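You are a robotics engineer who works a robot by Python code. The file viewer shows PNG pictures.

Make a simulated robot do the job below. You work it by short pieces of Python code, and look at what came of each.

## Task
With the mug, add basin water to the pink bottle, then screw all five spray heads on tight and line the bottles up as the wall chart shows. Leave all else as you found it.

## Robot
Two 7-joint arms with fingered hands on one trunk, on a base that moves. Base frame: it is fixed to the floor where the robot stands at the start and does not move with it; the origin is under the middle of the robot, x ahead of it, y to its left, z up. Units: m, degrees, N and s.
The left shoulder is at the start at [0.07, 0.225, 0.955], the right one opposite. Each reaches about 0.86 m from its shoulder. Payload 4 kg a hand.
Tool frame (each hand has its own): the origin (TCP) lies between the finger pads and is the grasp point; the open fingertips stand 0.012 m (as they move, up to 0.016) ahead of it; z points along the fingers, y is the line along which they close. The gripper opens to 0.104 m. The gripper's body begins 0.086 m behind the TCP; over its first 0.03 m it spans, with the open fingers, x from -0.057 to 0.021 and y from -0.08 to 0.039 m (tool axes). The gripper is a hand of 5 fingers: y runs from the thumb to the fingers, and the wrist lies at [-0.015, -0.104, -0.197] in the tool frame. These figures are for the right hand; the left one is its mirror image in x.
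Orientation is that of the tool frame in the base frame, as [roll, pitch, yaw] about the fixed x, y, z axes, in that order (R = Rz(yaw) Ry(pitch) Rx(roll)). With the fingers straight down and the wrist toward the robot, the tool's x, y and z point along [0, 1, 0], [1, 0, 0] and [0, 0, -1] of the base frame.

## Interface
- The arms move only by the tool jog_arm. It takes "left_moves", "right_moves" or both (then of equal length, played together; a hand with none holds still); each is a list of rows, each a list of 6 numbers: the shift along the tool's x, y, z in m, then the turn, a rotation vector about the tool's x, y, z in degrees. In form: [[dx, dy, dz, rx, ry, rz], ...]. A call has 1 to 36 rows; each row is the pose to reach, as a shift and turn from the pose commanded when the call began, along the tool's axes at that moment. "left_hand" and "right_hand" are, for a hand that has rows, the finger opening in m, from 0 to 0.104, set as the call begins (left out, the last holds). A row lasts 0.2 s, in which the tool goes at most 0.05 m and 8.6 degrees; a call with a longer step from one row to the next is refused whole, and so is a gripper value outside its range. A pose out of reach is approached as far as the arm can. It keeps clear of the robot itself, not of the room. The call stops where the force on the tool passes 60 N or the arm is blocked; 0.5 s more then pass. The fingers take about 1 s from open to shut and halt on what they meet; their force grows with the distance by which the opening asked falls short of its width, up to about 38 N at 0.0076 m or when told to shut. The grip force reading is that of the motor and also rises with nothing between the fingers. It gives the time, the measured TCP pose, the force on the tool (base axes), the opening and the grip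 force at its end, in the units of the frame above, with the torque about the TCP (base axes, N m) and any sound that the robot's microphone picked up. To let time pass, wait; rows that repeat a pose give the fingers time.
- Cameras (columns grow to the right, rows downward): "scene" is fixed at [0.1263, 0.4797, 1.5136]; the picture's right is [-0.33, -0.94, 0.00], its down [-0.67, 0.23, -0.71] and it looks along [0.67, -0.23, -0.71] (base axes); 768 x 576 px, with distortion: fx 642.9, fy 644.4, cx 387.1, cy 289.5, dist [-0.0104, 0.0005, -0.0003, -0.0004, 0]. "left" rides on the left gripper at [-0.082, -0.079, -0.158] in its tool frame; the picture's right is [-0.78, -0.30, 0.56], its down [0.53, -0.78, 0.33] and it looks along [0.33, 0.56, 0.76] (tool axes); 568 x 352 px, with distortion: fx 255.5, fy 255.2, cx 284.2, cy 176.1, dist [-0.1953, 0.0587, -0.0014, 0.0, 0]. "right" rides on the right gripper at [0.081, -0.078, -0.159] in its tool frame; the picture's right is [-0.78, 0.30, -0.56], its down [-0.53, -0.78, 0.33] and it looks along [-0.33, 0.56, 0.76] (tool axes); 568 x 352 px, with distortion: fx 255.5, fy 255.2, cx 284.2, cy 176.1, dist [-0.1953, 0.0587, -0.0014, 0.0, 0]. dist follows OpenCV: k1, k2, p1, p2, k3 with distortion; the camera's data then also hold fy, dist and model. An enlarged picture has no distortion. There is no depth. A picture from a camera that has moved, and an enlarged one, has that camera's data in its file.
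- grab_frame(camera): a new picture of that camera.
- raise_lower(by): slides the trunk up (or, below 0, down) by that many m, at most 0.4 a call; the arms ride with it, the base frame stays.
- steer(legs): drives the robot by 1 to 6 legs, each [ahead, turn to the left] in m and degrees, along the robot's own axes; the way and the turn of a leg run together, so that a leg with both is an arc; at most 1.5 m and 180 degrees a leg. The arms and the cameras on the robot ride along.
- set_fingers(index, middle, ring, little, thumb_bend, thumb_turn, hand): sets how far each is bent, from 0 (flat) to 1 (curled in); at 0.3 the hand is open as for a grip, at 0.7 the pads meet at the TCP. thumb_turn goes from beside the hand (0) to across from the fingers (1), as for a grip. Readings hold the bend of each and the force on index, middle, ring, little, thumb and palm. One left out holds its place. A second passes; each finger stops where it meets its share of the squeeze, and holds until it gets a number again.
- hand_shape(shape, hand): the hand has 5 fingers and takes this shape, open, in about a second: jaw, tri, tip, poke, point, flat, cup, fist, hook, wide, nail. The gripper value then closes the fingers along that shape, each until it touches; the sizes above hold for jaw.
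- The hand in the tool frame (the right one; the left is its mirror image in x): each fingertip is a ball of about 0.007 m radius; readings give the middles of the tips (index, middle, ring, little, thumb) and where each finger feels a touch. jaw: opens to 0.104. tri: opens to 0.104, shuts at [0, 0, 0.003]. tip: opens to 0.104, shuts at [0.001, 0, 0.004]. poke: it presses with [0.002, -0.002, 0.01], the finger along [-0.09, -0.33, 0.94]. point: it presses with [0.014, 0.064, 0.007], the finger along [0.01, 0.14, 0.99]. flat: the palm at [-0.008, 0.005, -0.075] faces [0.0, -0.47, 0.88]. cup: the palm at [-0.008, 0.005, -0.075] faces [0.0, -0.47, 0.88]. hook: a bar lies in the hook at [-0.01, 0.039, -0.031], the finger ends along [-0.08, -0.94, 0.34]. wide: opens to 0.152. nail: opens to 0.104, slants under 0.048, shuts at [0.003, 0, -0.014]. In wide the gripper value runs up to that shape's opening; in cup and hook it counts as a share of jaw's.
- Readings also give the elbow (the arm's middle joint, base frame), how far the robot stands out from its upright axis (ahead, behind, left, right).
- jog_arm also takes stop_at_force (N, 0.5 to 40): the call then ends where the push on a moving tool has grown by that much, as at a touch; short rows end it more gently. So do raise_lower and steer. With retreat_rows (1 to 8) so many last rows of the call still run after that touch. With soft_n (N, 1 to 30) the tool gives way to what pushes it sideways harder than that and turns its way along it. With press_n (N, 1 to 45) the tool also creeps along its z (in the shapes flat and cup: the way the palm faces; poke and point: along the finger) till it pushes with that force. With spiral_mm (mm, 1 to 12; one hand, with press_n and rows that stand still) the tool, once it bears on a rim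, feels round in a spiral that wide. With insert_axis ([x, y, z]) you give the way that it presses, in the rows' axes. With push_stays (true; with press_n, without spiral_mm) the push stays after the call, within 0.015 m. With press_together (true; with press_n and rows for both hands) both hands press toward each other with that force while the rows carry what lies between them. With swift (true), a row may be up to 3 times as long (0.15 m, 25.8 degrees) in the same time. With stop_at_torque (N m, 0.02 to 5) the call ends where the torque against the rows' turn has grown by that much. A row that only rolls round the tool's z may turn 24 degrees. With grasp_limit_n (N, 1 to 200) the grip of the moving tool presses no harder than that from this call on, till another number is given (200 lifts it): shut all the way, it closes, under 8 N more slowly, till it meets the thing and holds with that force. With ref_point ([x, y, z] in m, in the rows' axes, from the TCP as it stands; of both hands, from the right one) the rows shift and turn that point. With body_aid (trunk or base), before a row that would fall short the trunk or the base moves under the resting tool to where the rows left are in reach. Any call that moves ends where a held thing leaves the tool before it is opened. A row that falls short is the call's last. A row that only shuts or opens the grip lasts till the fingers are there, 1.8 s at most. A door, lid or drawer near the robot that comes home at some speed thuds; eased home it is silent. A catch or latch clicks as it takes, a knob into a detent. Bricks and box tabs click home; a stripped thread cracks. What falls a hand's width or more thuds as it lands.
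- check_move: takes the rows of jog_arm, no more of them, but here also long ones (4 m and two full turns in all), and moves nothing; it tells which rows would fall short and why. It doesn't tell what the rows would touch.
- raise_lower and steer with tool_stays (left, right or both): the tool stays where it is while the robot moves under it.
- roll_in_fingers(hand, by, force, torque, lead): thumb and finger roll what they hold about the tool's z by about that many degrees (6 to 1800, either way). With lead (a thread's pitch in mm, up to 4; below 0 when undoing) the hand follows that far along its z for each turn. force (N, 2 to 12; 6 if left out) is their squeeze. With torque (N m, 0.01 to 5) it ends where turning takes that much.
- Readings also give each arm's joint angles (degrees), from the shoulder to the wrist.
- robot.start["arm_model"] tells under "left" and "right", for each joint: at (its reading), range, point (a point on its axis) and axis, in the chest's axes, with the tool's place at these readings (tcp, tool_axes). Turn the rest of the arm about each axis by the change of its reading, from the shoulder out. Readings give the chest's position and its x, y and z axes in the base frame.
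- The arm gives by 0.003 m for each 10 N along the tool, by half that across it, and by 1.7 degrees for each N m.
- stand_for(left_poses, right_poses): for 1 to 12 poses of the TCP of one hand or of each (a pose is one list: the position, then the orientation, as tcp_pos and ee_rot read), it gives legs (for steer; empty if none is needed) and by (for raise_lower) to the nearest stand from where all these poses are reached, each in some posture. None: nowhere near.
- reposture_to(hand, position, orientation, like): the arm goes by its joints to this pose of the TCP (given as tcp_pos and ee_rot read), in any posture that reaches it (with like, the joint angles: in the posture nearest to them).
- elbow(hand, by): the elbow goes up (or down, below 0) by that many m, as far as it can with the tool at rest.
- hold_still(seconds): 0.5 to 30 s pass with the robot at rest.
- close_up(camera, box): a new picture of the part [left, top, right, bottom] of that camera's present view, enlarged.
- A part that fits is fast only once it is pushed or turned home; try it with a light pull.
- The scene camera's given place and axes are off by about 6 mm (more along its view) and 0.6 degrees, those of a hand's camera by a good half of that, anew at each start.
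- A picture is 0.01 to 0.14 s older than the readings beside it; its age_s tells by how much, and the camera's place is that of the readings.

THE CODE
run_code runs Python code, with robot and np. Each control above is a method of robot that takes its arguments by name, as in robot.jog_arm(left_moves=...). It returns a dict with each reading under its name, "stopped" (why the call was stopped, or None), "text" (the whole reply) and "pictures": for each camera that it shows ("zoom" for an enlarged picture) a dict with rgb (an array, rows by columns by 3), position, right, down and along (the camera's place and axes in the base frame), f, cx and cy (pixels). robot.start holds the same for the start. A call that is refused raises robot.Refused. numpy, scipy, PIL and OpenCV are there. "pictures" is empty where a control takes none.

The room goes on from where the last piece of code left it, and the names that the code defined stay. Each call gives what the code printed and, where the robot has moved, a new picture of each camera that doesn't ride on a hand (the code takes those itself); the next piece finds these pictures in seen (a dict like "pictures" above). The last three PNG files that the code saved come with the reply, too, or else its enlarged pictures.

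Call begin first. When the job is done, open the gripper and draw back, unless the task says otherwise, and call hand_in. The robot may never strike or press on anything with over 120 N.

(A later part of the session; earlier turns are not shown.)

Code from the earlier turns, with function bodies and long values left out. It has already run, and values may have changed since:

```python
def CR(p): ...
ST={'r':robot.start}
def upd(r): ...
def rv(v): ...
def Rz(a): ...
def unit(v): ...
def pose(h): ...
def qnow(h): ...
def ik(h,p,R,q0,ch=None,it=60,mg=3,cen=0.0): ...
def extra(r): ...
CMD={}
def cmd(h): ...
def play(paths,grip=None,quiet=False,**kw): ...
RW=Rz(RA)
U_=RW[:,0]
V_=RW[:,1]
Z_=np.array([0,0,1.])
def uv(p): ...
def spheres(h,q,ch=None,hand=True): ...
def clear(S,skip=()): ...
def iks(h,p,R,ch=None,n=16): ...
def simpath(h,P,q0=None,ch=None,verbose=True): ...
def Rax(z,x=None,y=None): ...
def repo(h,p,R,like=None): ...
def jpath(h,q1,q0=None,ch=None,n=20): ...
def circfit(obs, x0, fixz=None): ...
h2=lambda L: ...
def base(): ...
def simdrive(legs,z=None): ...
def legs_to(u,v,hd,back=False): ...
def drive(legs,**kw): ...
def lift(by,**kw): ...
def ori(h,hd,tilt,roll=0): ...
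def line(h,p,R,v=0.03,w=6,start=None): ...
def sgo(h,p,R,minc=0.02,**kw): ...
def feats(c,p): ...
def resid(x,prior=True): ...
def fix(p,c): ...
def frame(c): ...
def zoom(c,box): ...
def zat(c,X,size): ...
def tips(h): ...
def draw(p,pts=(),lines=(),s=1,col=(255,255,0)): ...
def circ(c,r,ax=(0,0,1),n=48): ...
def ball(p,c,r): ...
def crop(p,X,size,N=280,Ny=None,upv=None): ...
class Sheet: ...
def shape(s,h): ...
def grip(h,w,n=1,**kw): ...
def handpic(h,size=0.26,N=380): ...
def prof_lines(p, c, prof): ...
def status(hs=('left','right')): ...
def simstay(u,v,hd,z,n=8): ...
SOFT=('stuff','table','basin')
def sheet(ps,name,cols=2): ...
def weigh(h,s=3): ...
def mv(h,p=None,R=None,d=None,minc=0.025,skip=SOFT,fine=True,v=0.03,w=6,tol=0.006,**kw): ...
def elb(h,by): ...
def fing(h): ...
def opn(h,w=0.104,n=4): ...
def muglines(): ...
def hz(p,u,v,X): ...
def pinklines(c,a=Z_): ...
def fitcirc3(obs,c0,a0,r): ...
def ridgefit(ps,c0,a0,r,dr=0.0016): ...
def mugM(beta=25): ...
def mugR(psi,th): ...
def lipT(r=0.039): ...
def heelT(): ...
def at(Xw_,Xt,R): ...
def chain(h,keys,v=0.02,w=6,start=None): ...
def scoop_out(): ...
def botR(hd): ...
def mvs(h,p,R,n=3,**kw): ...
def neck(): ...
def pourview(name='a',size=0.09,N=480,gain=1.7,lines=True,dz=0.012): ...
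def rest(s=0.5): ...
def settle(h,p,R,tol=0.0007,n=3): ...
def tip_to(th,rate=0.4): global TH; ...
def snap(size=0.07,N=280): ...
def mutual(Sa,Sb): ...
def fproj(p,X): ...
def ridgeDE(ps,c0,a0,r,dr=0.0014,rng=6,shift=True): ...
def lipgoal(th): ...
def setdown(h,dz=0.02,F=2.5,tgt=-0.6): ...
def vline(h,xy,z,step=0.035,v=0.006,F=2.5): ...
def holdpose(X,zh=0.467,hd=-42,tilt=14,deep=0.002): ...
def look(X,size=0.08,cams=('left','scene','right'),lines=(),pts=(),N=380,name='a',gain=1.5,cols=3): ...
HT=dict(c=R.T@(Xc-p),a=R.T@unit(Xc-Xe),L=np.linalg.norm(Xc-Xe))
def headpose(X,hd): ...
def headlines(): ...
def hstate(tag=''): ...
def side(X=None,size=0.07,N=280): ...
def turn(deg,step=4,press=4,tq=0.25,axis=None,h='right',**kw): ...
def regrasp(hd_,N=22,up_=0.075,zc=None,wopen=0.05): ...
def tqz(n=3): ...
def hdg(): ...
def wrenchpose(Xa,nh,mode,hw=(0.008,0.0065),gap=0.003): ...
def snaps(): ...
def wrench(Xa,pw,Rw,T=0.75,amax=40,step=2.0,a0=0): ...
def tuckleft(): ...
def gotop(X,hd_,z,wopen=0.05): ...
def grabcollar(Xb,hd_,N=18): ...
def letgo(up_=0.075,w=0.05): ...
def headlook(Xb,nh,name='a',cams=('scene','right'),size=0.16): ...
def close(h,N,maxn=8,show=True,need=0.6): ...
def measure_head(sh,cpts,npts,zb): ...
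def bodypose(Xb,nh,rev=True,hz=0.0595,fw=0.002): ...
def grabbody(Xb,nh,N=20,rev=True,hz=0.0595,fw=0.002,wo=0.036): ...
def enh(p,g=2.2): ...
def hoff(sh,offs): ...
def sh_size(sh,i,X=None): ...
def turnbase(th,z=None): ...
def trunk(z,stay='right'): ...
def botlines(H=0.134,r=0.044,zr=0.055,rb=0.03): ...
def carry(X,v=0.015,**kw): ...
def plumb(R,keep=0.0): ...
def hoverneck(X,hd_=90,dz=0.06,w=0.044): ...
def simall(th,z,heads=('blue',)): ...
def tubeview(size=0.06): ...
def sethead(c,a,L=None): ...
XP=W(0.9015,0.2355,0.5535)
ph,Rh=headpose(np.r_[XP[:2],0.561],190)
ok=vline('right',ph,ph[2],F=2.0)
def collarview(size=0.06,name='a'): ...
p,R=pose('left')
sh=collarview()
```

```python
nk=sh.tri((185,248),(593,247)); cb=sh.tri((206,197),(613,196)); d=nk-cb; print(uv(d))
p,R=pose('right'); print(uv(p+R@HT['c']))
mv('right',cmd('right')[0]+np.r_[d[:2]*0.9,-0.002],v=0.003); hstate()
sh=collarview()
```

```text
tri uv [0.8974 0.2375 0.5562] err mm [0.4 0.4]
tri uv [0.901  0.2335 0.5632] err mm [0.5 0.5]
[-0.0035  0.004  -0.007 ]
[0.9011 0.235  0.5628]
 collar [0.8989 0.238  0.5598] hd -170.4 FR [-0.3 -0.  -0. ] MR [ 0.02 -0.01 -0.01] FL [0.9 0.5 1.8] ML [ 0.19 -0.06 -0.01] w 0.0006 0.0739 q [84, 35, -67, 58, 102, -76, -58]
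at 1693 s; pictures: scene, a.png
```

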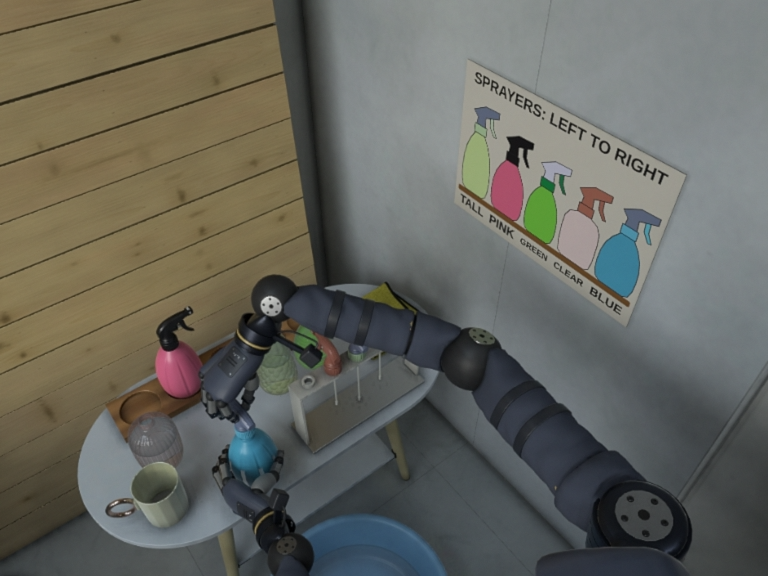

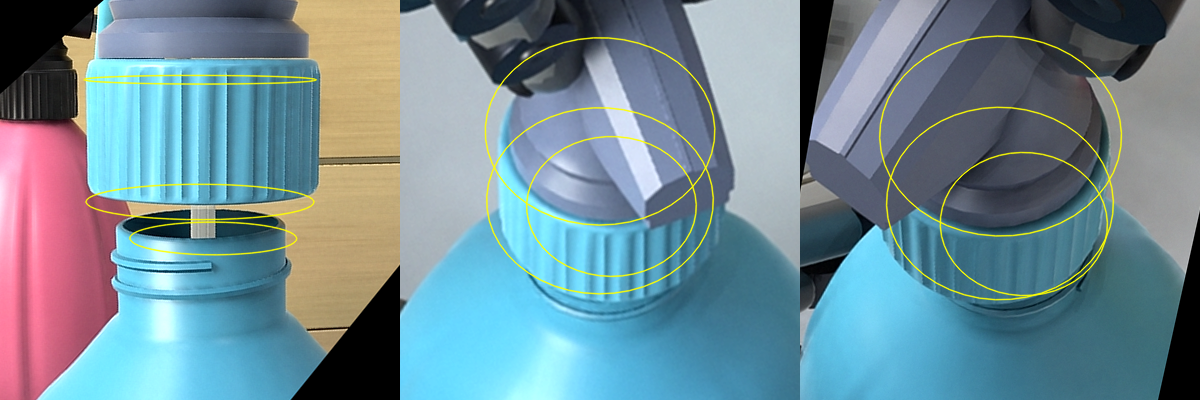

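```python
r=mv('right',d=[0,0,-0.022],v=0.002,stop_at_force=3,fine=False,tol=0.05); rest(); hstate(); fing('right')
sh=collarview(0.07)
```

```text
>> stopped in row 7 (right hand): the force on the tool changed by as much as was asked; the commanded pose now lies on the row's line, as far along as the tool got
stopped: stopped in row 7 (right hand): the force on the tool changed by as muc
 collar [0.8969 0.2391 0.5536] hd -170.4 FR [ 0.2 -0.1  0.6] MR [-0.01 -0.05 -0.04] FL [ 0.2 -0.5  0.8] ML [ 0.14 -0.01  0.  ] w 0.0011 0.0739 q [83, 35, -67, 58, 102, -76, -59]
r w 0.0011 g 24.1 ff [17.9, 3.4, 3.0, 0.0, 24.1, 0.1] bend [0.69, 0.69, 0.7, 0.72, 0.63, 1.0] touch [[0.0064, 0.0034, 0.005], [-0.0107, 0.0016, 0.0052], [-0.0268, 0.0001, -0.0001], None, [-0.0004, -0.0144, 0.003]] F [-0.  -0.7  0.2]
at 1699 s; pictures: scene, a.png
```

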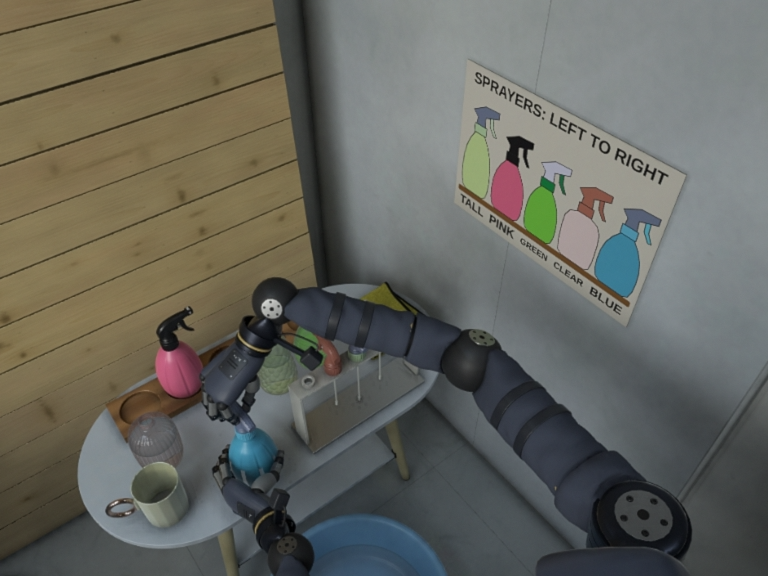

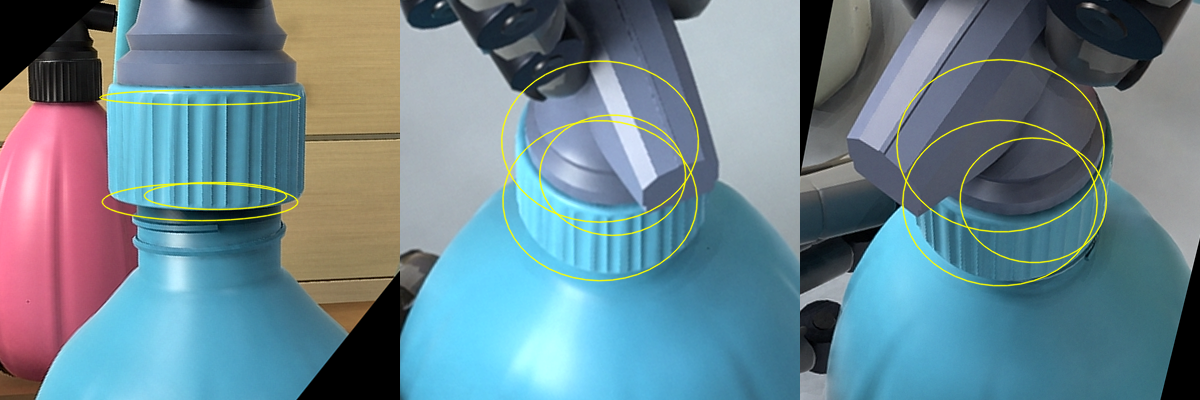

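```python
cb=sh.tri((206,192),(612,193)); cb3=sh.tri((206,192),(612,193),(1012,198)); cb2=sh.tri((612,193),(1012,198))
print(uv(nk))
p,R=pose('right'); c=p+R@HT['c']
sh=look(c+[0,0,0.0],0.05,cams=('left','right'),N=640,cols=2,gain=1.8)
```

```text
tri uv [0.8968 0.2374 0.5549] err mm [0.5 0.5]
tri uv [0.8977 0.2373 0.5546] err mm [0.5 0.8 0.5]
tri uv [0.8976 0.237  0.5548] err mm [0.7 0.7]
[0.8974 0.2375 0.5562]
at 1703 s; pictures: a.png
```

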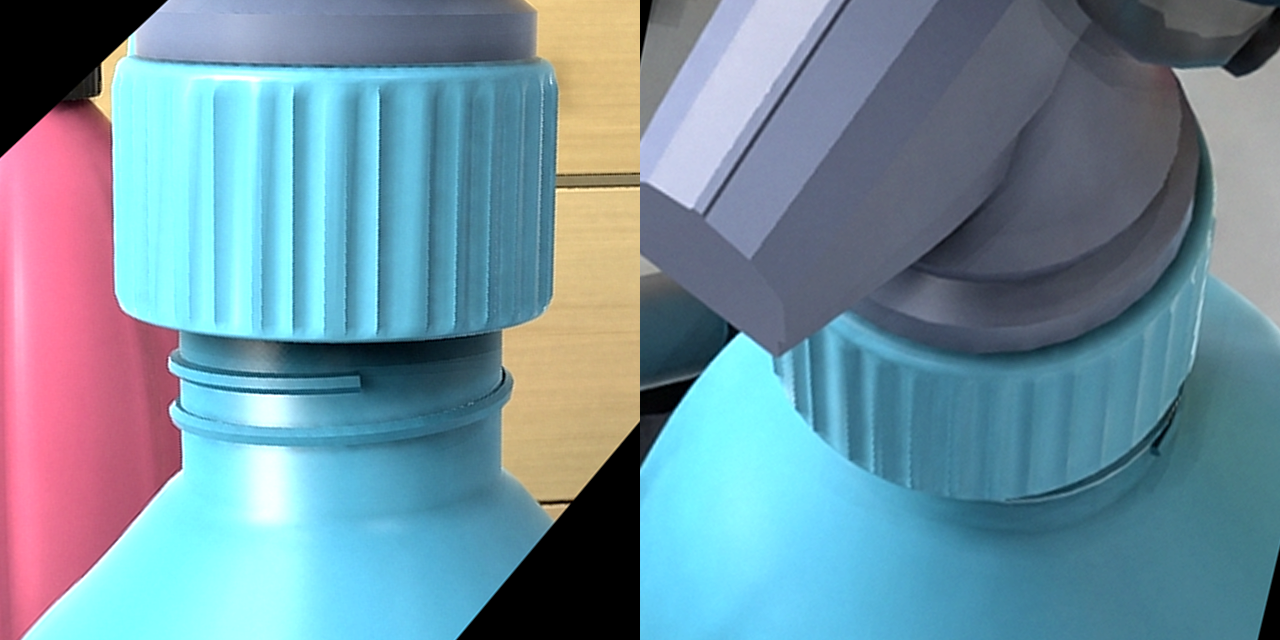

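```python
CMD.pop('right',None)
r=mv('right',d=[0,0,-0.016],v=0.002,stop_at_force=3.5,fine=False,tol=0.05); rest(); hstate(); fing('right')
sh=collarview(0.07)
```

```text
>> stopped in row 3 (right hand): the force on the tool changed by as much as was asked; the commanded pose now lies on the row's line, as far along as the tool got
stopped: stopped in row 3 (right hand): the force on the tool changed by as muc
 collar [0.8978 0.2395 0.5548] hd -170.3 FR [ 0.2 -0.2  1.2] MR [-0.04  0.02  0.  ] FL [-0.3 -0.2  0.5] ML [ 0.13  0.03 -0.02] w 0.001 0.0739 q [83, 35, -67, 58, 102, -76, -58]
r w 0.001 g 24.6 ff [17.2, 3.1, 4.3, 0.1, 24.8, 0.1] bend [0.69, 0.69, 0.71, 0.72, 0.63, 1.0] touch [[0.0062, 0.0022, 0.0037], [-0.0097, 0.0017, 0.0038], [-0.0272, 0.0, 0.0001], None, [0.0002, -0.0142, 0.0039]] F [ 0.3 -0.4  2.1]
at 1709 s; pictures: scene, a.png
```

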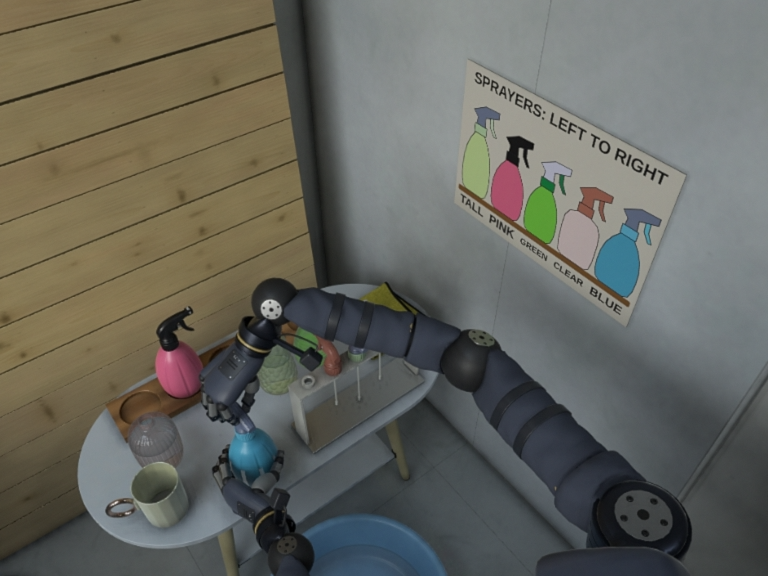

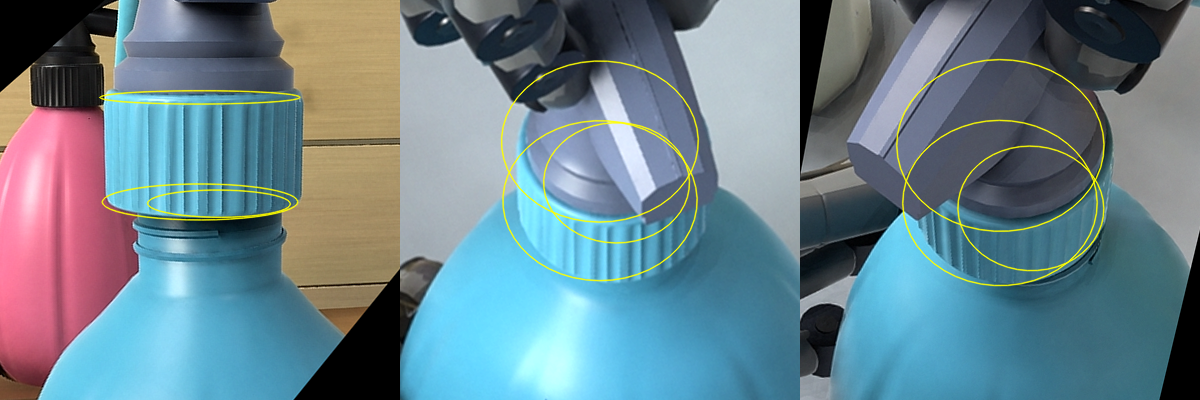

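```python
cb=sh.tri((204,200),(612,201)); 
CMD.pop('right',None); p,R=pose('right')
mv('right',p+[0,0,0.003]-0.0013*V_+0.0003*U_,R); hstate(); sh=collarview(0.06,name='b')
r=mv('right',d=[0,0,-0.018],v=0.0015,stop_at_force=3.0,fine=False,tol=0.05); rest(); hstate(); fing('right')
sh2=collarview(0.06)
```

```text
tri uv [0.8969 0.2382 0.5549] err mm [0.7 0.7]
 collar [0.8981 0.2388 0.5582] hd -170.4 FR [ 0.4 -0.2  0. ] MR [ 0.01 -0.01 -0.04] FL [-0.4 -0.7  0.9] ML [0.12 0.02 0.02] w 0.0006 0.0739 q [83, 35, -67, 57, 102, -76, -59]
>> stopped in row 6 (right hand): the force on the tool changed by as much as was asked; the commanded pose now lies on the row's line, as far along as the tool got
stopped: stopped in row 6 (right hand): the force on the tool changed by as muc
 collar [0.8978 0.2392 0.5544] hd -170.4 FR [0.4 0.4 0.9] MR [-0.07 -0.01  0.03] FL [-0.7 -0.4  0.6] ML [ 0.11  0.01 -0.03] w 0.0006 0.0738 q [83, 35, -66, 58, 102, -76, -59]
r w 0.0006 g 24.6 ff [17.4, 3.1, 4.1, 0.1, 24.6, 0.1] bend [0.69, 0.69, 0.71, 0.72, 0.63, 1.0] touch [[0.007, 0.0023, 0.0054], [-0.0095, 0.0012, 0.0054], [-0.027, -0.0003, -0.0007], None, [0.0004, -0.014, 0.0042]] F [-0.4 -0.6  1.1]
at 1719 s; pictures: scene, b.png, a.png
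```

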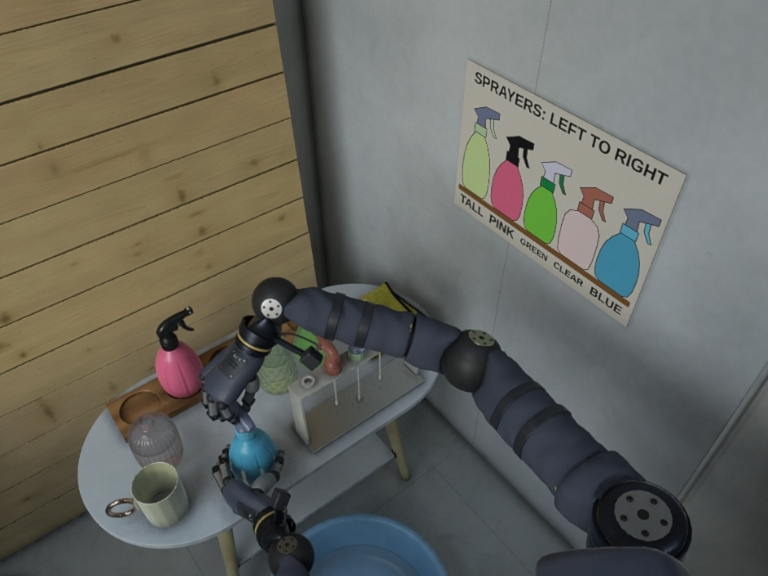

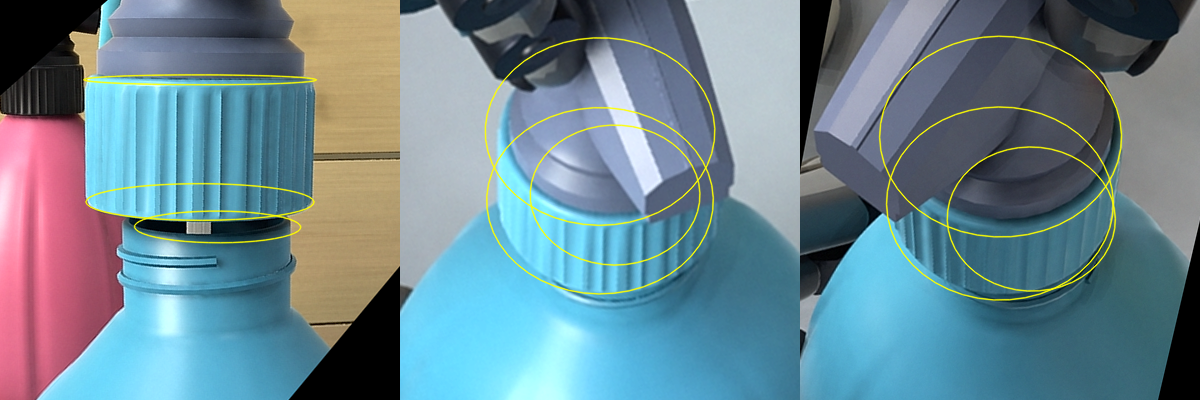

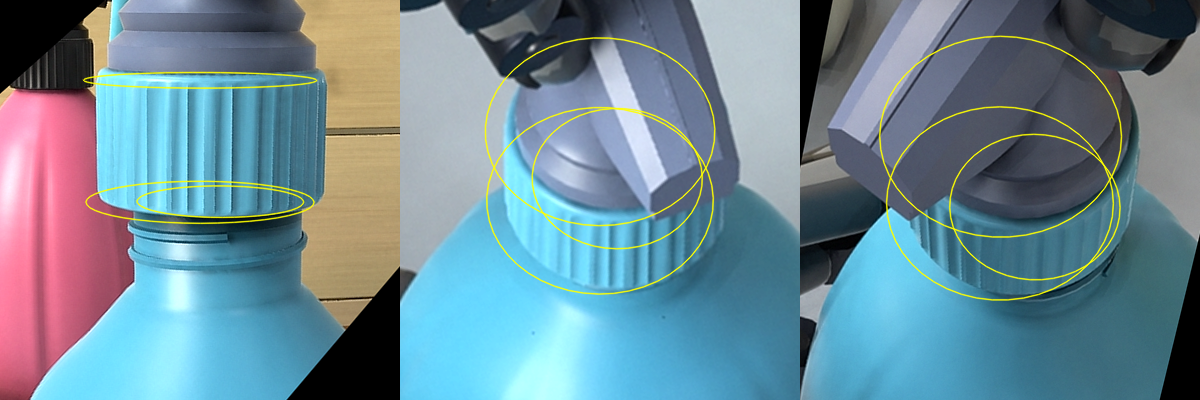

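```python
CMD.pop('right',None); p,R=pose('right'); ax=(R.T@(-Z_)).tolist()
r=upd(robot.jog_arm(right_moves=[[0,0,0,0,0,0]]*3,press_n=4,spiral_mm=3,insert_axis=ax)); CMD.pop('right',None); print(r['stopped'],extra(r)); rest(); hstate(); fing('right')
sh=collarview(0.07)
```

```text
stopped in row 3 (right hand): it sank and bears again, or is held from two sides; the commanded pose is now the measured one left_mean force: [0.21, -0.15, 0.43] | left_touch: [[-0.0059, 0.0452, -0.0057], [0.0114, 0.0447, 0.002], [0.027, 0.0429, 0.0003], [0.0405, 0.0379, -0.0142], [-0.0014, -0.0406, -0.0076]] | right_mean force: [-0.08, 0.02, 1.84] | right_touch: [[0.0062, 0.0017, 0.0045], [-0.0103, 0.0015, 0.0047], [-0.0278, 0.0008, 0.0003], -, [-0.0002, -0.0142, 0.0041]] | right joints allow a turn about the tool's z of: [190.0, -30.0] | the right tool went since the first touch: [0.0021, -0.0004, -0.0095] | stopped in row 3 (right hand): it sank and bears again, or is held from two sides; the commanded pose is now the measured one
 collar [0.8987 0.2371 0.5441] hd -170.1 FR [-0.3  0.5  1. ] MR [ 0.02  0.   -0.02] FL [-0.3 -0.3  0.4] ML [ 0.1  -0.03  0.03] w 0.0008 0.0738 q [82, 35, -66, 57, 101, -76, -59]
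r w 0.0008 g 24.0 ff [18.3, 2.9, 2.2, 0.0, 23.4, 0.0] bend [0.7, 0.69, 0.71, 0.72, 0.63, 1.0] touch [[0.0064, 0.0021, 0.0035], [-0.0112, 0.0013, 0.0048], [-0.0269, 0.0017, 0.0004], None, [-0.0002, -0.0139, 0.0032]] F [ 0.4 -0.   0.9]
at 1732 s; pictures: scene, a.png
```

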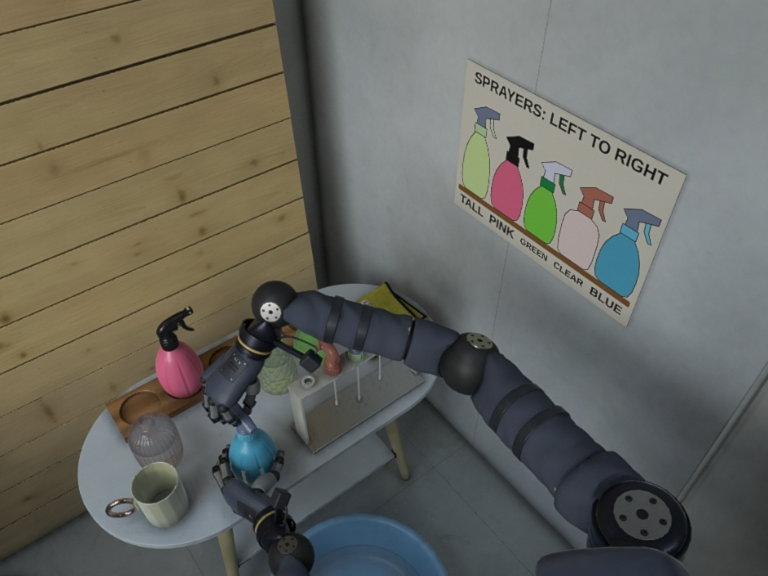

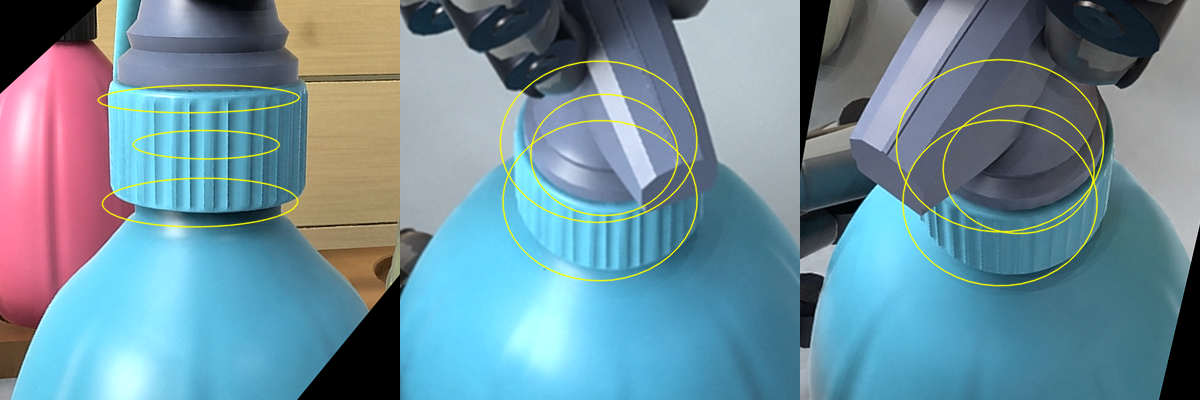

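```python
cb=sh.tri((208,189),(610,190),(1016,190))
p,R=pose('right'); HT['c']=R.T@(cb-p); XP=np.r_[cb[:2],0.5545]
TURNED=0
def screw(deg=45,press=4,tq=0.25,show=True):
    global TURNED
    p,R=pose('right'); h0=np.degrees(np.arctan2(*uv(R[:,0])[1::-1]))
    r=turn(deg,press=press,tq=tq,insert_axis=(R.T@(-Z_)).tolist()); rest(); p,R=pose('right'); h1=np.degrees(np.arctan2(*uv(R[:,0])[1::-1]))
    TURNED+=(h0-h1+90)%360-90; hstate('%.0f'%TURNED); return r
r=screw(45); fing('right')
sh=collarview(0.07)
```

```text
tri uv [0.9004 0.2353 0.5455] err mm [0.1 1.1 1.1]
45 collar [0.9013 0.2347 0.546 ] hd 144.6 FR [-1.3 -0.   3.2] MR [-0.03 -0.    0.02] FL [ 1.4 -0.  -0.2] ML [ 0.08  0.03 -0.06] w 0.0005 0.0739 q [82, 42, -72, 79, 71, -64, 4]
r w 0.0005 g 23.7 ff [16.8, 4.2, 2.6, 0.1, 24.2, 0.0] bend [0.7, 0.69, 0.7, 0.72, 0.63, 1.0] touch [[0.0057, 0.0017, 0.0036], [-0.0115, 0.0014, 0.0052], [-0.0282, 0.002, -0.0006], None, [0.0004, -0.0139, 0.0038]] F [-1.6  0.1  2.8]
at 1739 s; pictures: scene, a.png
```

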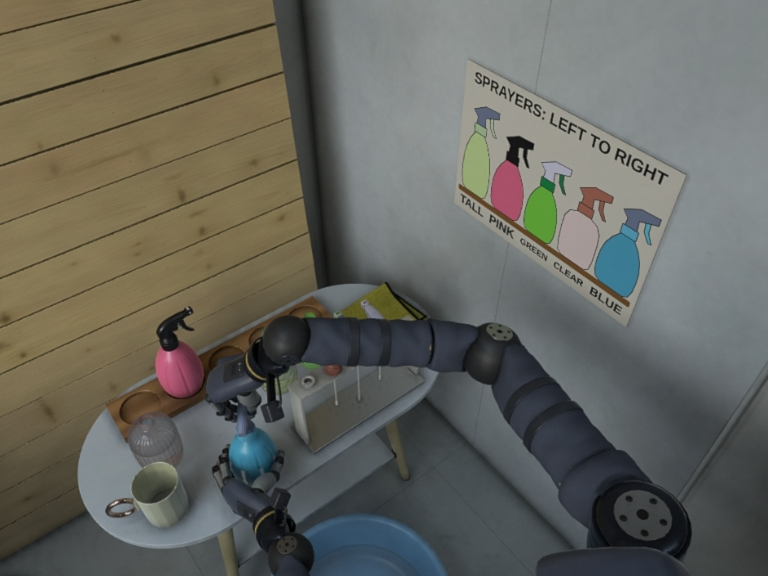

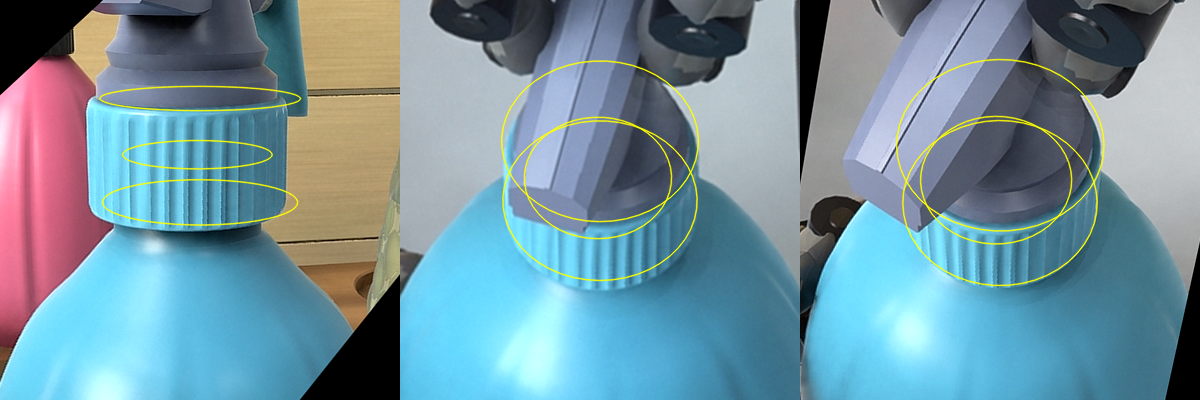

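```python
for i in range(3):
    r=screw(45)
    if r['stopped']: break
fing('right'); sh=collarview(0.07)
```

```text
90 collar [0.8999 0.2352 0.5446] hd 99.7 FR [-1.8  0.2  4.4] MR [-0.06  0.07  0.  ] FL [ 1.7  0.1 -0.1] ML [ 0.07  0.01 -0.05] w 0.001 0.0741 q [84, 34, -75, 80, 48, -86, 55]
135 collar [0.9026 0.2349 0.5431] hd 54.8 FR [-2.7 -0.3  3.9] MR [0.04 0.12 0.05] FL [1.9 0.4 0.5] ML [0.02 0.07 0.01] w 0.0014 0.0741 q [85, 19, -74, 61, 41, -109, 87]
Traceback (most recent call last):
  File "code146", line 2, in <module>
    r=screw(45)
  File "code145", line 7, in screw
    r=turn(deg,press=press,tq=tq,insert_axis=(R.T@(-Z_)).tolist()); rest(); p,R=pose('right'); h1=np.degrees(np.arctan2(*uv(R[:,0])[1::-1]))
  File "code88", line 8, in turn
    if me>0.003 or wc[0]<0.025: raise RuntimeError('turn not made %.4f %s %s'%(me,wc,q.round()))
                                ^^^^^^^^^^^^^^^^^^^^^^^^^^^^^^^^^^^^^^^^^^^^^^^^^^^^^^^^^^^^^^^^
RuntimeError: turn not made 0.0051 (0.264, 'wall', 0) [  92.   -5.  -81.    8.   49. -113.  107.]
at 1750 s; pictures: scene
```

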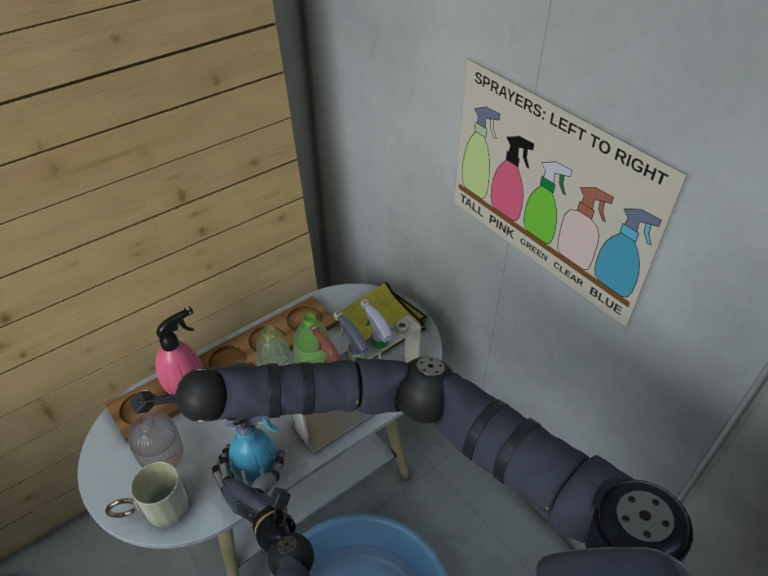

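```python
rest(); CMD.pop('right',None); p,R=pose('right'); zb=(p+R@HT['c'])[2]; nv=uv(R@HT['n']); nh=np.degrees(np.arctan2(nv[1],nv[0])); print(zb,nh)
opn('right',0.026,3); opn('right',0.04,3); rest(); CMD.pop('right',None)
r=mv('right',d=[0,0,0.05],v=0.008,stop_at_force=3,fine=False); assert not r['stopped']
mvs('right',np.r_[XP[:2],0.67],ori('right',100,90),1)
shape('poke','right'); rest(); print(np.array(ST['r']['right_fingertips']), ST['r']['right_finger bends'] if 'right_finger bends' in ST['r'] else [k for k in ST['r'] if k.startswith('right')])
Xa=np.r_[XP[:2],zb]; sh=headlook(Xa,nh,cams=('left','scene','right'),size=0.2)
```

```text
0.5429637973394842 -125.04293455710906
[[ 0.0014 -0.0003  0.0022]
 [-0.0087 -0.0043 -0.0466]
 [-0.025  -0.0074 -0.0548]
 [-0.0358 -0.009  -0.0619]
 [ 0.0058 -0.0028 -0.0408]] ['right_tcp_pos', 'right_ee_rot', 'right_force', 'right_mean force', 'right_moment', 'right_gripper_width', 'right_finger_force', 'right_shape', 'right_bend', 'right_finger forces', 'right_fingertips', 'right_joint angles', 'right_elbow']
at 1765 s; pictures: scene, a.png
```

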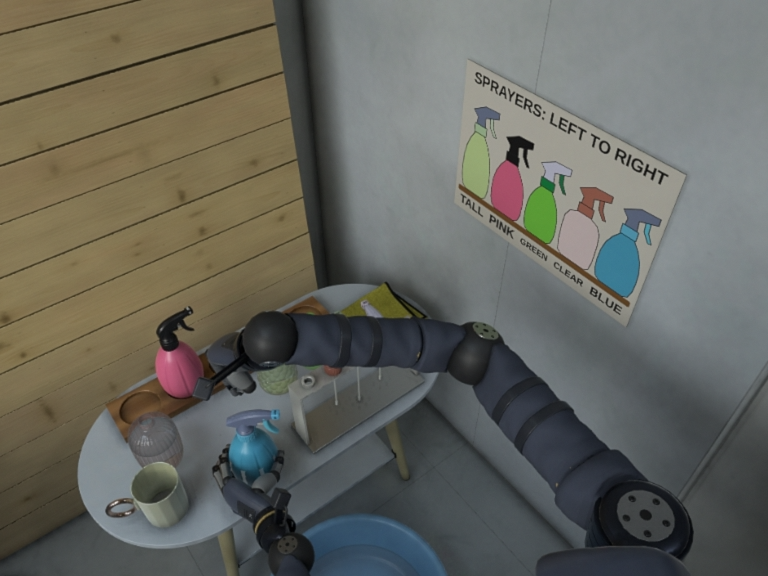

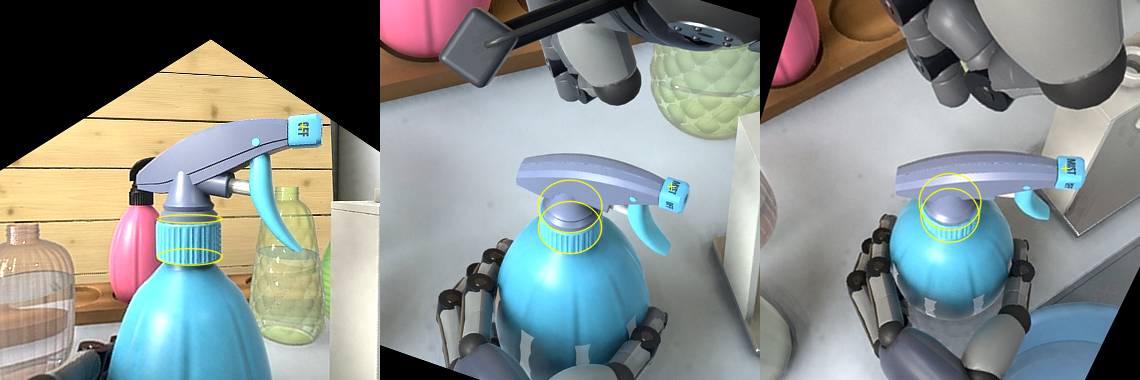

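```python
TIP=np.array([0.0014,-0.0003,0.0022])
def crankR(hd=100,lean=10):
    R=ori('right',hd,90); return R@rv([-lean,0,0])
def crankpt(Xa,ang,r=0.036,hz=0.0635): return Xa+r*(RW@Rz(ang)[:,0])+[0,0,hz]
def crankstart(Xa,nh,hd=100):
    R=crankR(hd); CR['R']=R; CR['a']=nh+52; CR['X']=Xa.copy()
    p=crankpt(Xa,CR['a'])-R@TIP
    mv('right',p+[0,0,0.035],R); r=mv('right',p,R,v=0.005,stop_at_force=2,fine=False); assert not r['stopped']; rest()
def crank(deg,step=2.5,F=3,pitch=0.005):
    R=CR['R']; n=int(np.ceil(deg/step)); P=[(crankpt(CR['X']-[0,0,pitch*a/360],CR['a']-a)-R@TIP,R) for a in np.linspace(0,deg,n+1)[1:]]
    q=qnow('right'); me=0; wc=(9,)
    for k in P[::3]: q,e=ik('right',*k,q,mg=1); me=max(me,e); wc=min(wc,clear(spheres('right',q),SOFT))
    assert me<0.002 and wc[0]>0.025,(me,wc)
    r=play({'right':P},quiet=True,stop_at_force=F); rr=rest(); p,R1=pose('right'); d=uv(p+R1@TIP-CR['X']); a=np.degrees(np.arctan2(d[1],d[0]))
    went=(CR['a']-a+20)%360-20; CR['a']-=went; CR['X']=CR['X']-[0,0,pitch*went/360]
    print('went %.0f'%went,'finger at %.0f'%((CR['a']+180)%360-180),'r %.4f'%np.hypot(*d[:2]),'FR',uv(rr['right_mean force']).round(1),'ff',rr['right_finger forces'][:5],'ML',uv(rr['left_moment']).round(2),'wl',rr['left_gripper_width'],(r['stopped'] or '')[:70])
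    return r
CR={}
R=crankR(); print(uv(R@unit([-0.09,-0.33,0.94])))
crankstart(Xa,nh); r=crank(90)
nhc=CR['a']-27; sh=headlook(CR['X'],nhc,cams=('left','scene','right'),size=0.2)
```

```text
[-0.1436 -0.1167 -0.9827]
went 88 finger at -161 r 0.0385 FR [ 0.3 -0.9  0.6] ff [1.0, 0.0, 0.0, 0.0, 0.0] ML [ 0.01 -0.01 -0.03] wl 0.0719 
Traceback (most recent call last):
  File "code84", line 9, in look
    return Sheet([zat(c,X,size*1.6) for c in cams],np.array(X),size,N=N,cols=cols,name=name,lines=lines,pts=pts,gain=gain)
                  ~~~^^^^^^^^^^^^^^
  File "code17", line 12, in zat
    p=frame(c); u,v=proj(p,X)[0]; dist=np.linalg.norm(np.array(X)-p['position']); H,Wd=p['rgb'].shape[:2]
  File "code17", line 7, in frame
    r=upd(robot.grab_frame(camera=c)); return fix(r['pictures'][c],c)
                                              ~~~^^^^^^^^^^^^^^^^^^^^
  File "code17", line 4, in fix
    q=dict(p); R=CR(p); x=XC[ci[c]]; q['position']=np.array(p['position'])+R@x[:3]; R=R@Rot.from_rotvec(x[3:]).as_matrix()
                 ~~^^^
TypeError: 'dict' object is not callable
at 1785 s; pictures: scene
```

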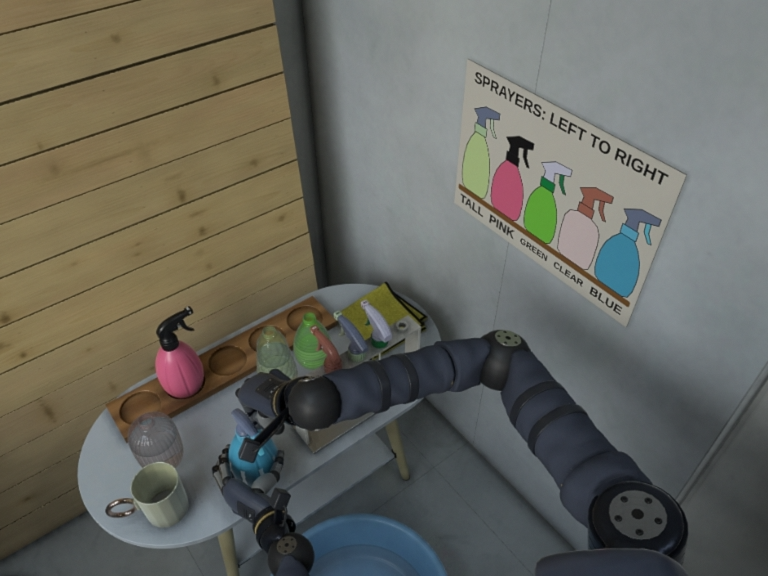

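```python
CK=CR
import linecache
L=linecache.cache['code3'][2]; i=[j for j,l in enumerate(L) if l.startswith('def CR')][0]; j=i+1
while j<len(L) and L[j].startswith(' '): j+=1
src=''.join(L[i:j]); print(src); exec(src)
def crankstart(Xa,nh,hd=100):
    R=crankR(hd); CK['R']=R; CK['a']=nh+52; CK['X']=Xa.copy()
    p=crankpt(Xa,CK['a'])-R@TIP
    mv('right',p+[0,0,0.035],R); r=mv('right',p,R,v=0.005,stop_at_force=2,fine=False); assert not r['stopped']; rest()
def crank(deg,step=2.5,F=3,pitch=0.005):
    R=CK['R']; n=int(np.ceil(deg/step)); P=[(crankpt(CK['X']-[0,0,pitch*a/360],CK['a']-a)-R@TIP,R) for a in np.linspace(0,deg,n+1)[1:]]
    q=qnow('right'); me=0; wc=(9,)
    for k in P[::3]: q,e=ik('right',*k,q,mg=1); me=max(me,e); wc=min(wc,clear(spheres('right',q),SOFT))
    assert me<0.002 and wc[0]>0.025,(me,wc)
    r=play({'right':P},quiet=True,stop_at_force=F); rr=rest(); p,R1=pose('right'); d=uv(p+R1@TIP-CK['X']); a=np.degrees(np.arctan2(d[1],d[0]))
    went=(CK['a']-a+20)%360-20; CK['a']-=went; CK['X']=CK['X']-[0,0,pitch*went/360]
    print('went %.0f'%went,'finger at %.0f'%((CK['a']+180)%360-180),'r %.4f'%np.hypot(*d[:2]),'FR',uv(rr['right_mean force']).round(1),'ff',rr['right_finger forces'][:5],'ML',uv(rr['left_moment']).round(2),'wl',rr['left_gripper_width'],(r['stopped'] or '')[:70])
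    return r
rest(); fing('left')
sh=headlook(CK['X'],CK['a']-27,cams=('left','scene','right'),size=0.2)
```

```text
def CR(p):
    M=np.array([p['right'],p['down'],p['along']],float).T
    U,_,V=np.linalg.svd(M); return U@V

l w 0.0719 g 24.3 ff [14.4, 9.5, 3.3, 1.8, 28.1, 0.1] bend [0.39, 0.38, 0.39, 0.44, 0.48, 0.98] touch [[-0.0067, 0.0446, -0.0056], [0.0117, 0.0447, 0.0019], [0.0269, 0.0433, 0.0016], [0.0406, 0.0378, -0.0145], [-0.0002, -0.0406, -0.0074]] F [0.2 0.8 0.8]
at 1790 s; pictures: scene, a.png
```

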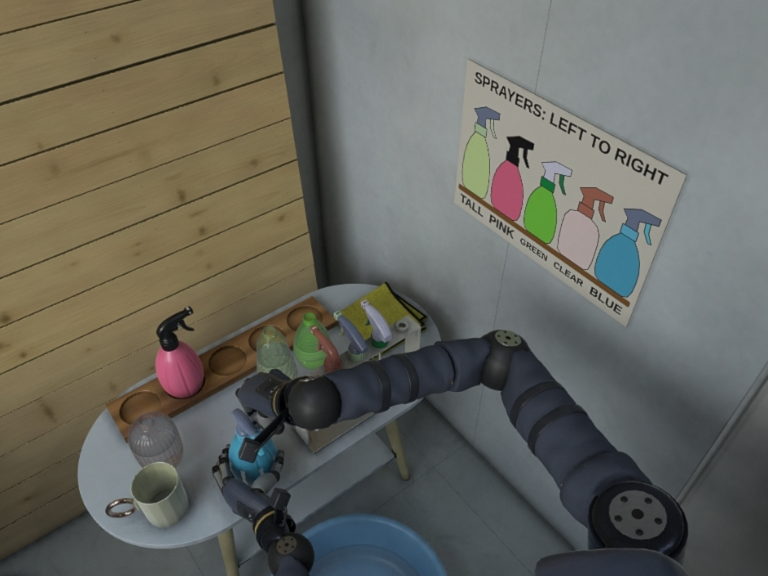

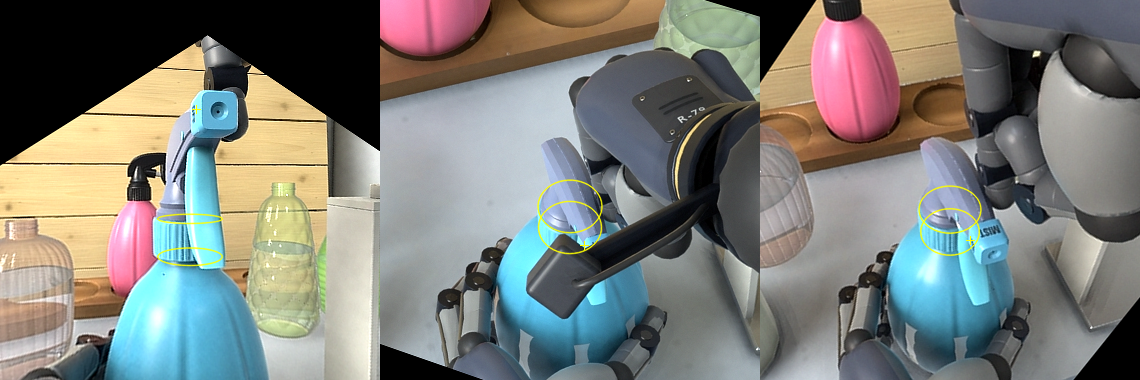

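```python
for i in range(2):
    r=crank(90)
    if r['stopped']: break
sh=headlook(CK['X'],CK['a']-22,cams=('left','scene','right'),size=0.2)
```

```text
went 87 finger at 112 r 0.0342 FR [-0.6 -0.6 -0. ] ff [0.5, 0.0, 0.1, 0.0, 0.1] ML [0.08 0.02 0.03] wl 0.0724 
went 92 finger at 20 r 0.0355 FR [-0.2  0.7 -0.3] ff [0.8, 0.0, 0.0, 0.0, 0.0] ML [ 0.13 -0.03 -0.02] wl 0.0726
at 1810 s; pictures: scene, a.png
```

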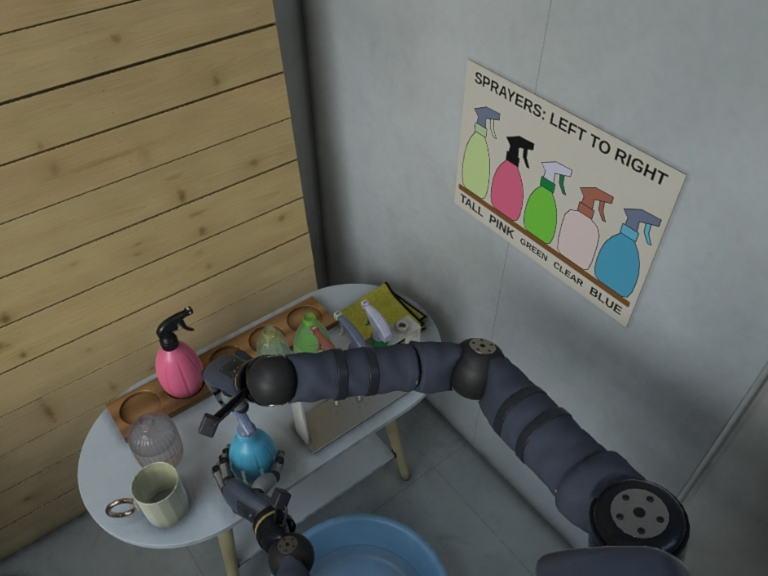

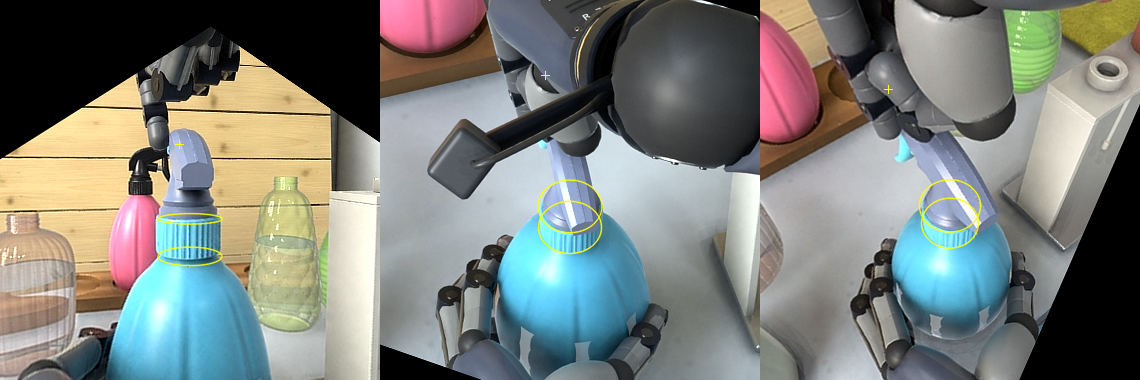

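```python
for i in range(3):
    r=crank(60,step=2.0,F=3.5)
    if r['stopped']: break
sh=headlook(CK['X'],CK['a']-24,cams=('left','scene','right'),size=0.2)
```

```text
went 62 finger at -42 r 0.0355 FR [ 1.3  3.7 -0.2] ff [3.1, 0.0, 0.1, 0.0, 0.0] ML [ 0.35 -0.19 -0.07] wl 0.0729 
went 11 finger at -53 r 0.0357 FR [3.8 3.9 0.2] ff [4.8, 0.0, 0.0, 0.0, 0.0] ML [ 0.45 -0.41 -0.12] wl 0.0722 stopped in row 9 (right hand): the force on the tool changed by as muc
at 1824 s; pictures: scene, a.png
```

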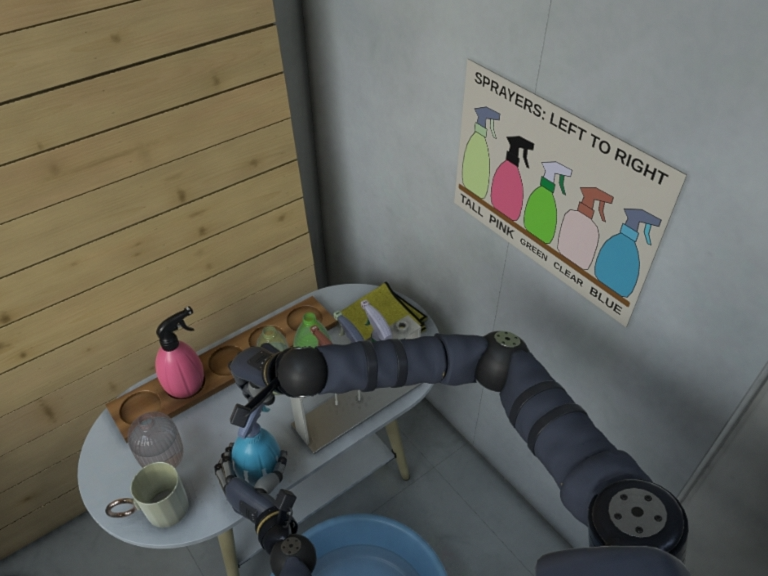

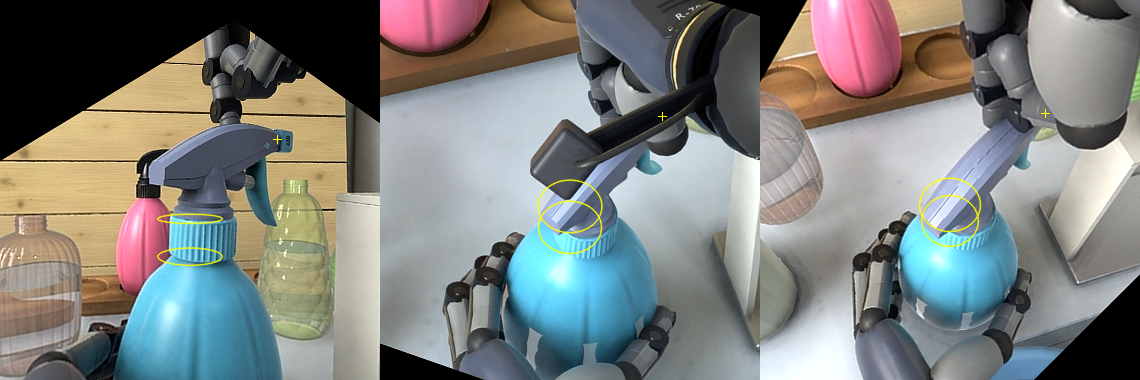

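```python
def crankend(back=25):
    R=CK['R']; P=[(crankpt(CK['X'],CK['a']+a)-R@TIP,R) for a in np.linspace(0,back,11)[1:]]
    play({'right':P},quiet=True); rest(); mv('right',d=[0,0,0.05],v=0.01,stop_at_force=3,fine=False)
    shape('jaw','right'); opn('right',0.034,3); rest()
crankend(); status(); fing('left')
nh=-62; sh=headlook(CK['X'],nh,cams=('left','scene','right'),size=0.16)
```

```text
l uv [0.9027 0.2284 0.4664] q [50, -11, -72, 47, -43, -26, 171] clr (0.17, 'shelf', 6) F [-0.1 -1.6  0.5] M [-0.1   0.09  0.04] w 0.0736 g 24.0
r uv [0.9341 0.2154 0.6523] q [80, 40, -65, 86, 43, -81, 54] clr (0.189, 'wall', 6) F [-0.4 -0.3 -0.3] M [ 0.    0.01 -0.03] w 0.0347 g 0.0
l w 0.0736 g 24.0 ff [13.5, 9.9, 2.6, 1.8, 28.9, 0.1] bend [0.39, 0.38, 0.39, 0.43, 0.45, 0.98] touch [[-0.0063, 0.0446, -0.0059], [0.0123, 0.0442, 0.0021], [0.0272, 0.0429, 0.0004], [0.042, 0.0371, -0.0136], [-0.001, -0.0405, -0.0083]] F [-0.1 -1.6  0.5]
at 1837 s; pictures: scene, a.png
```

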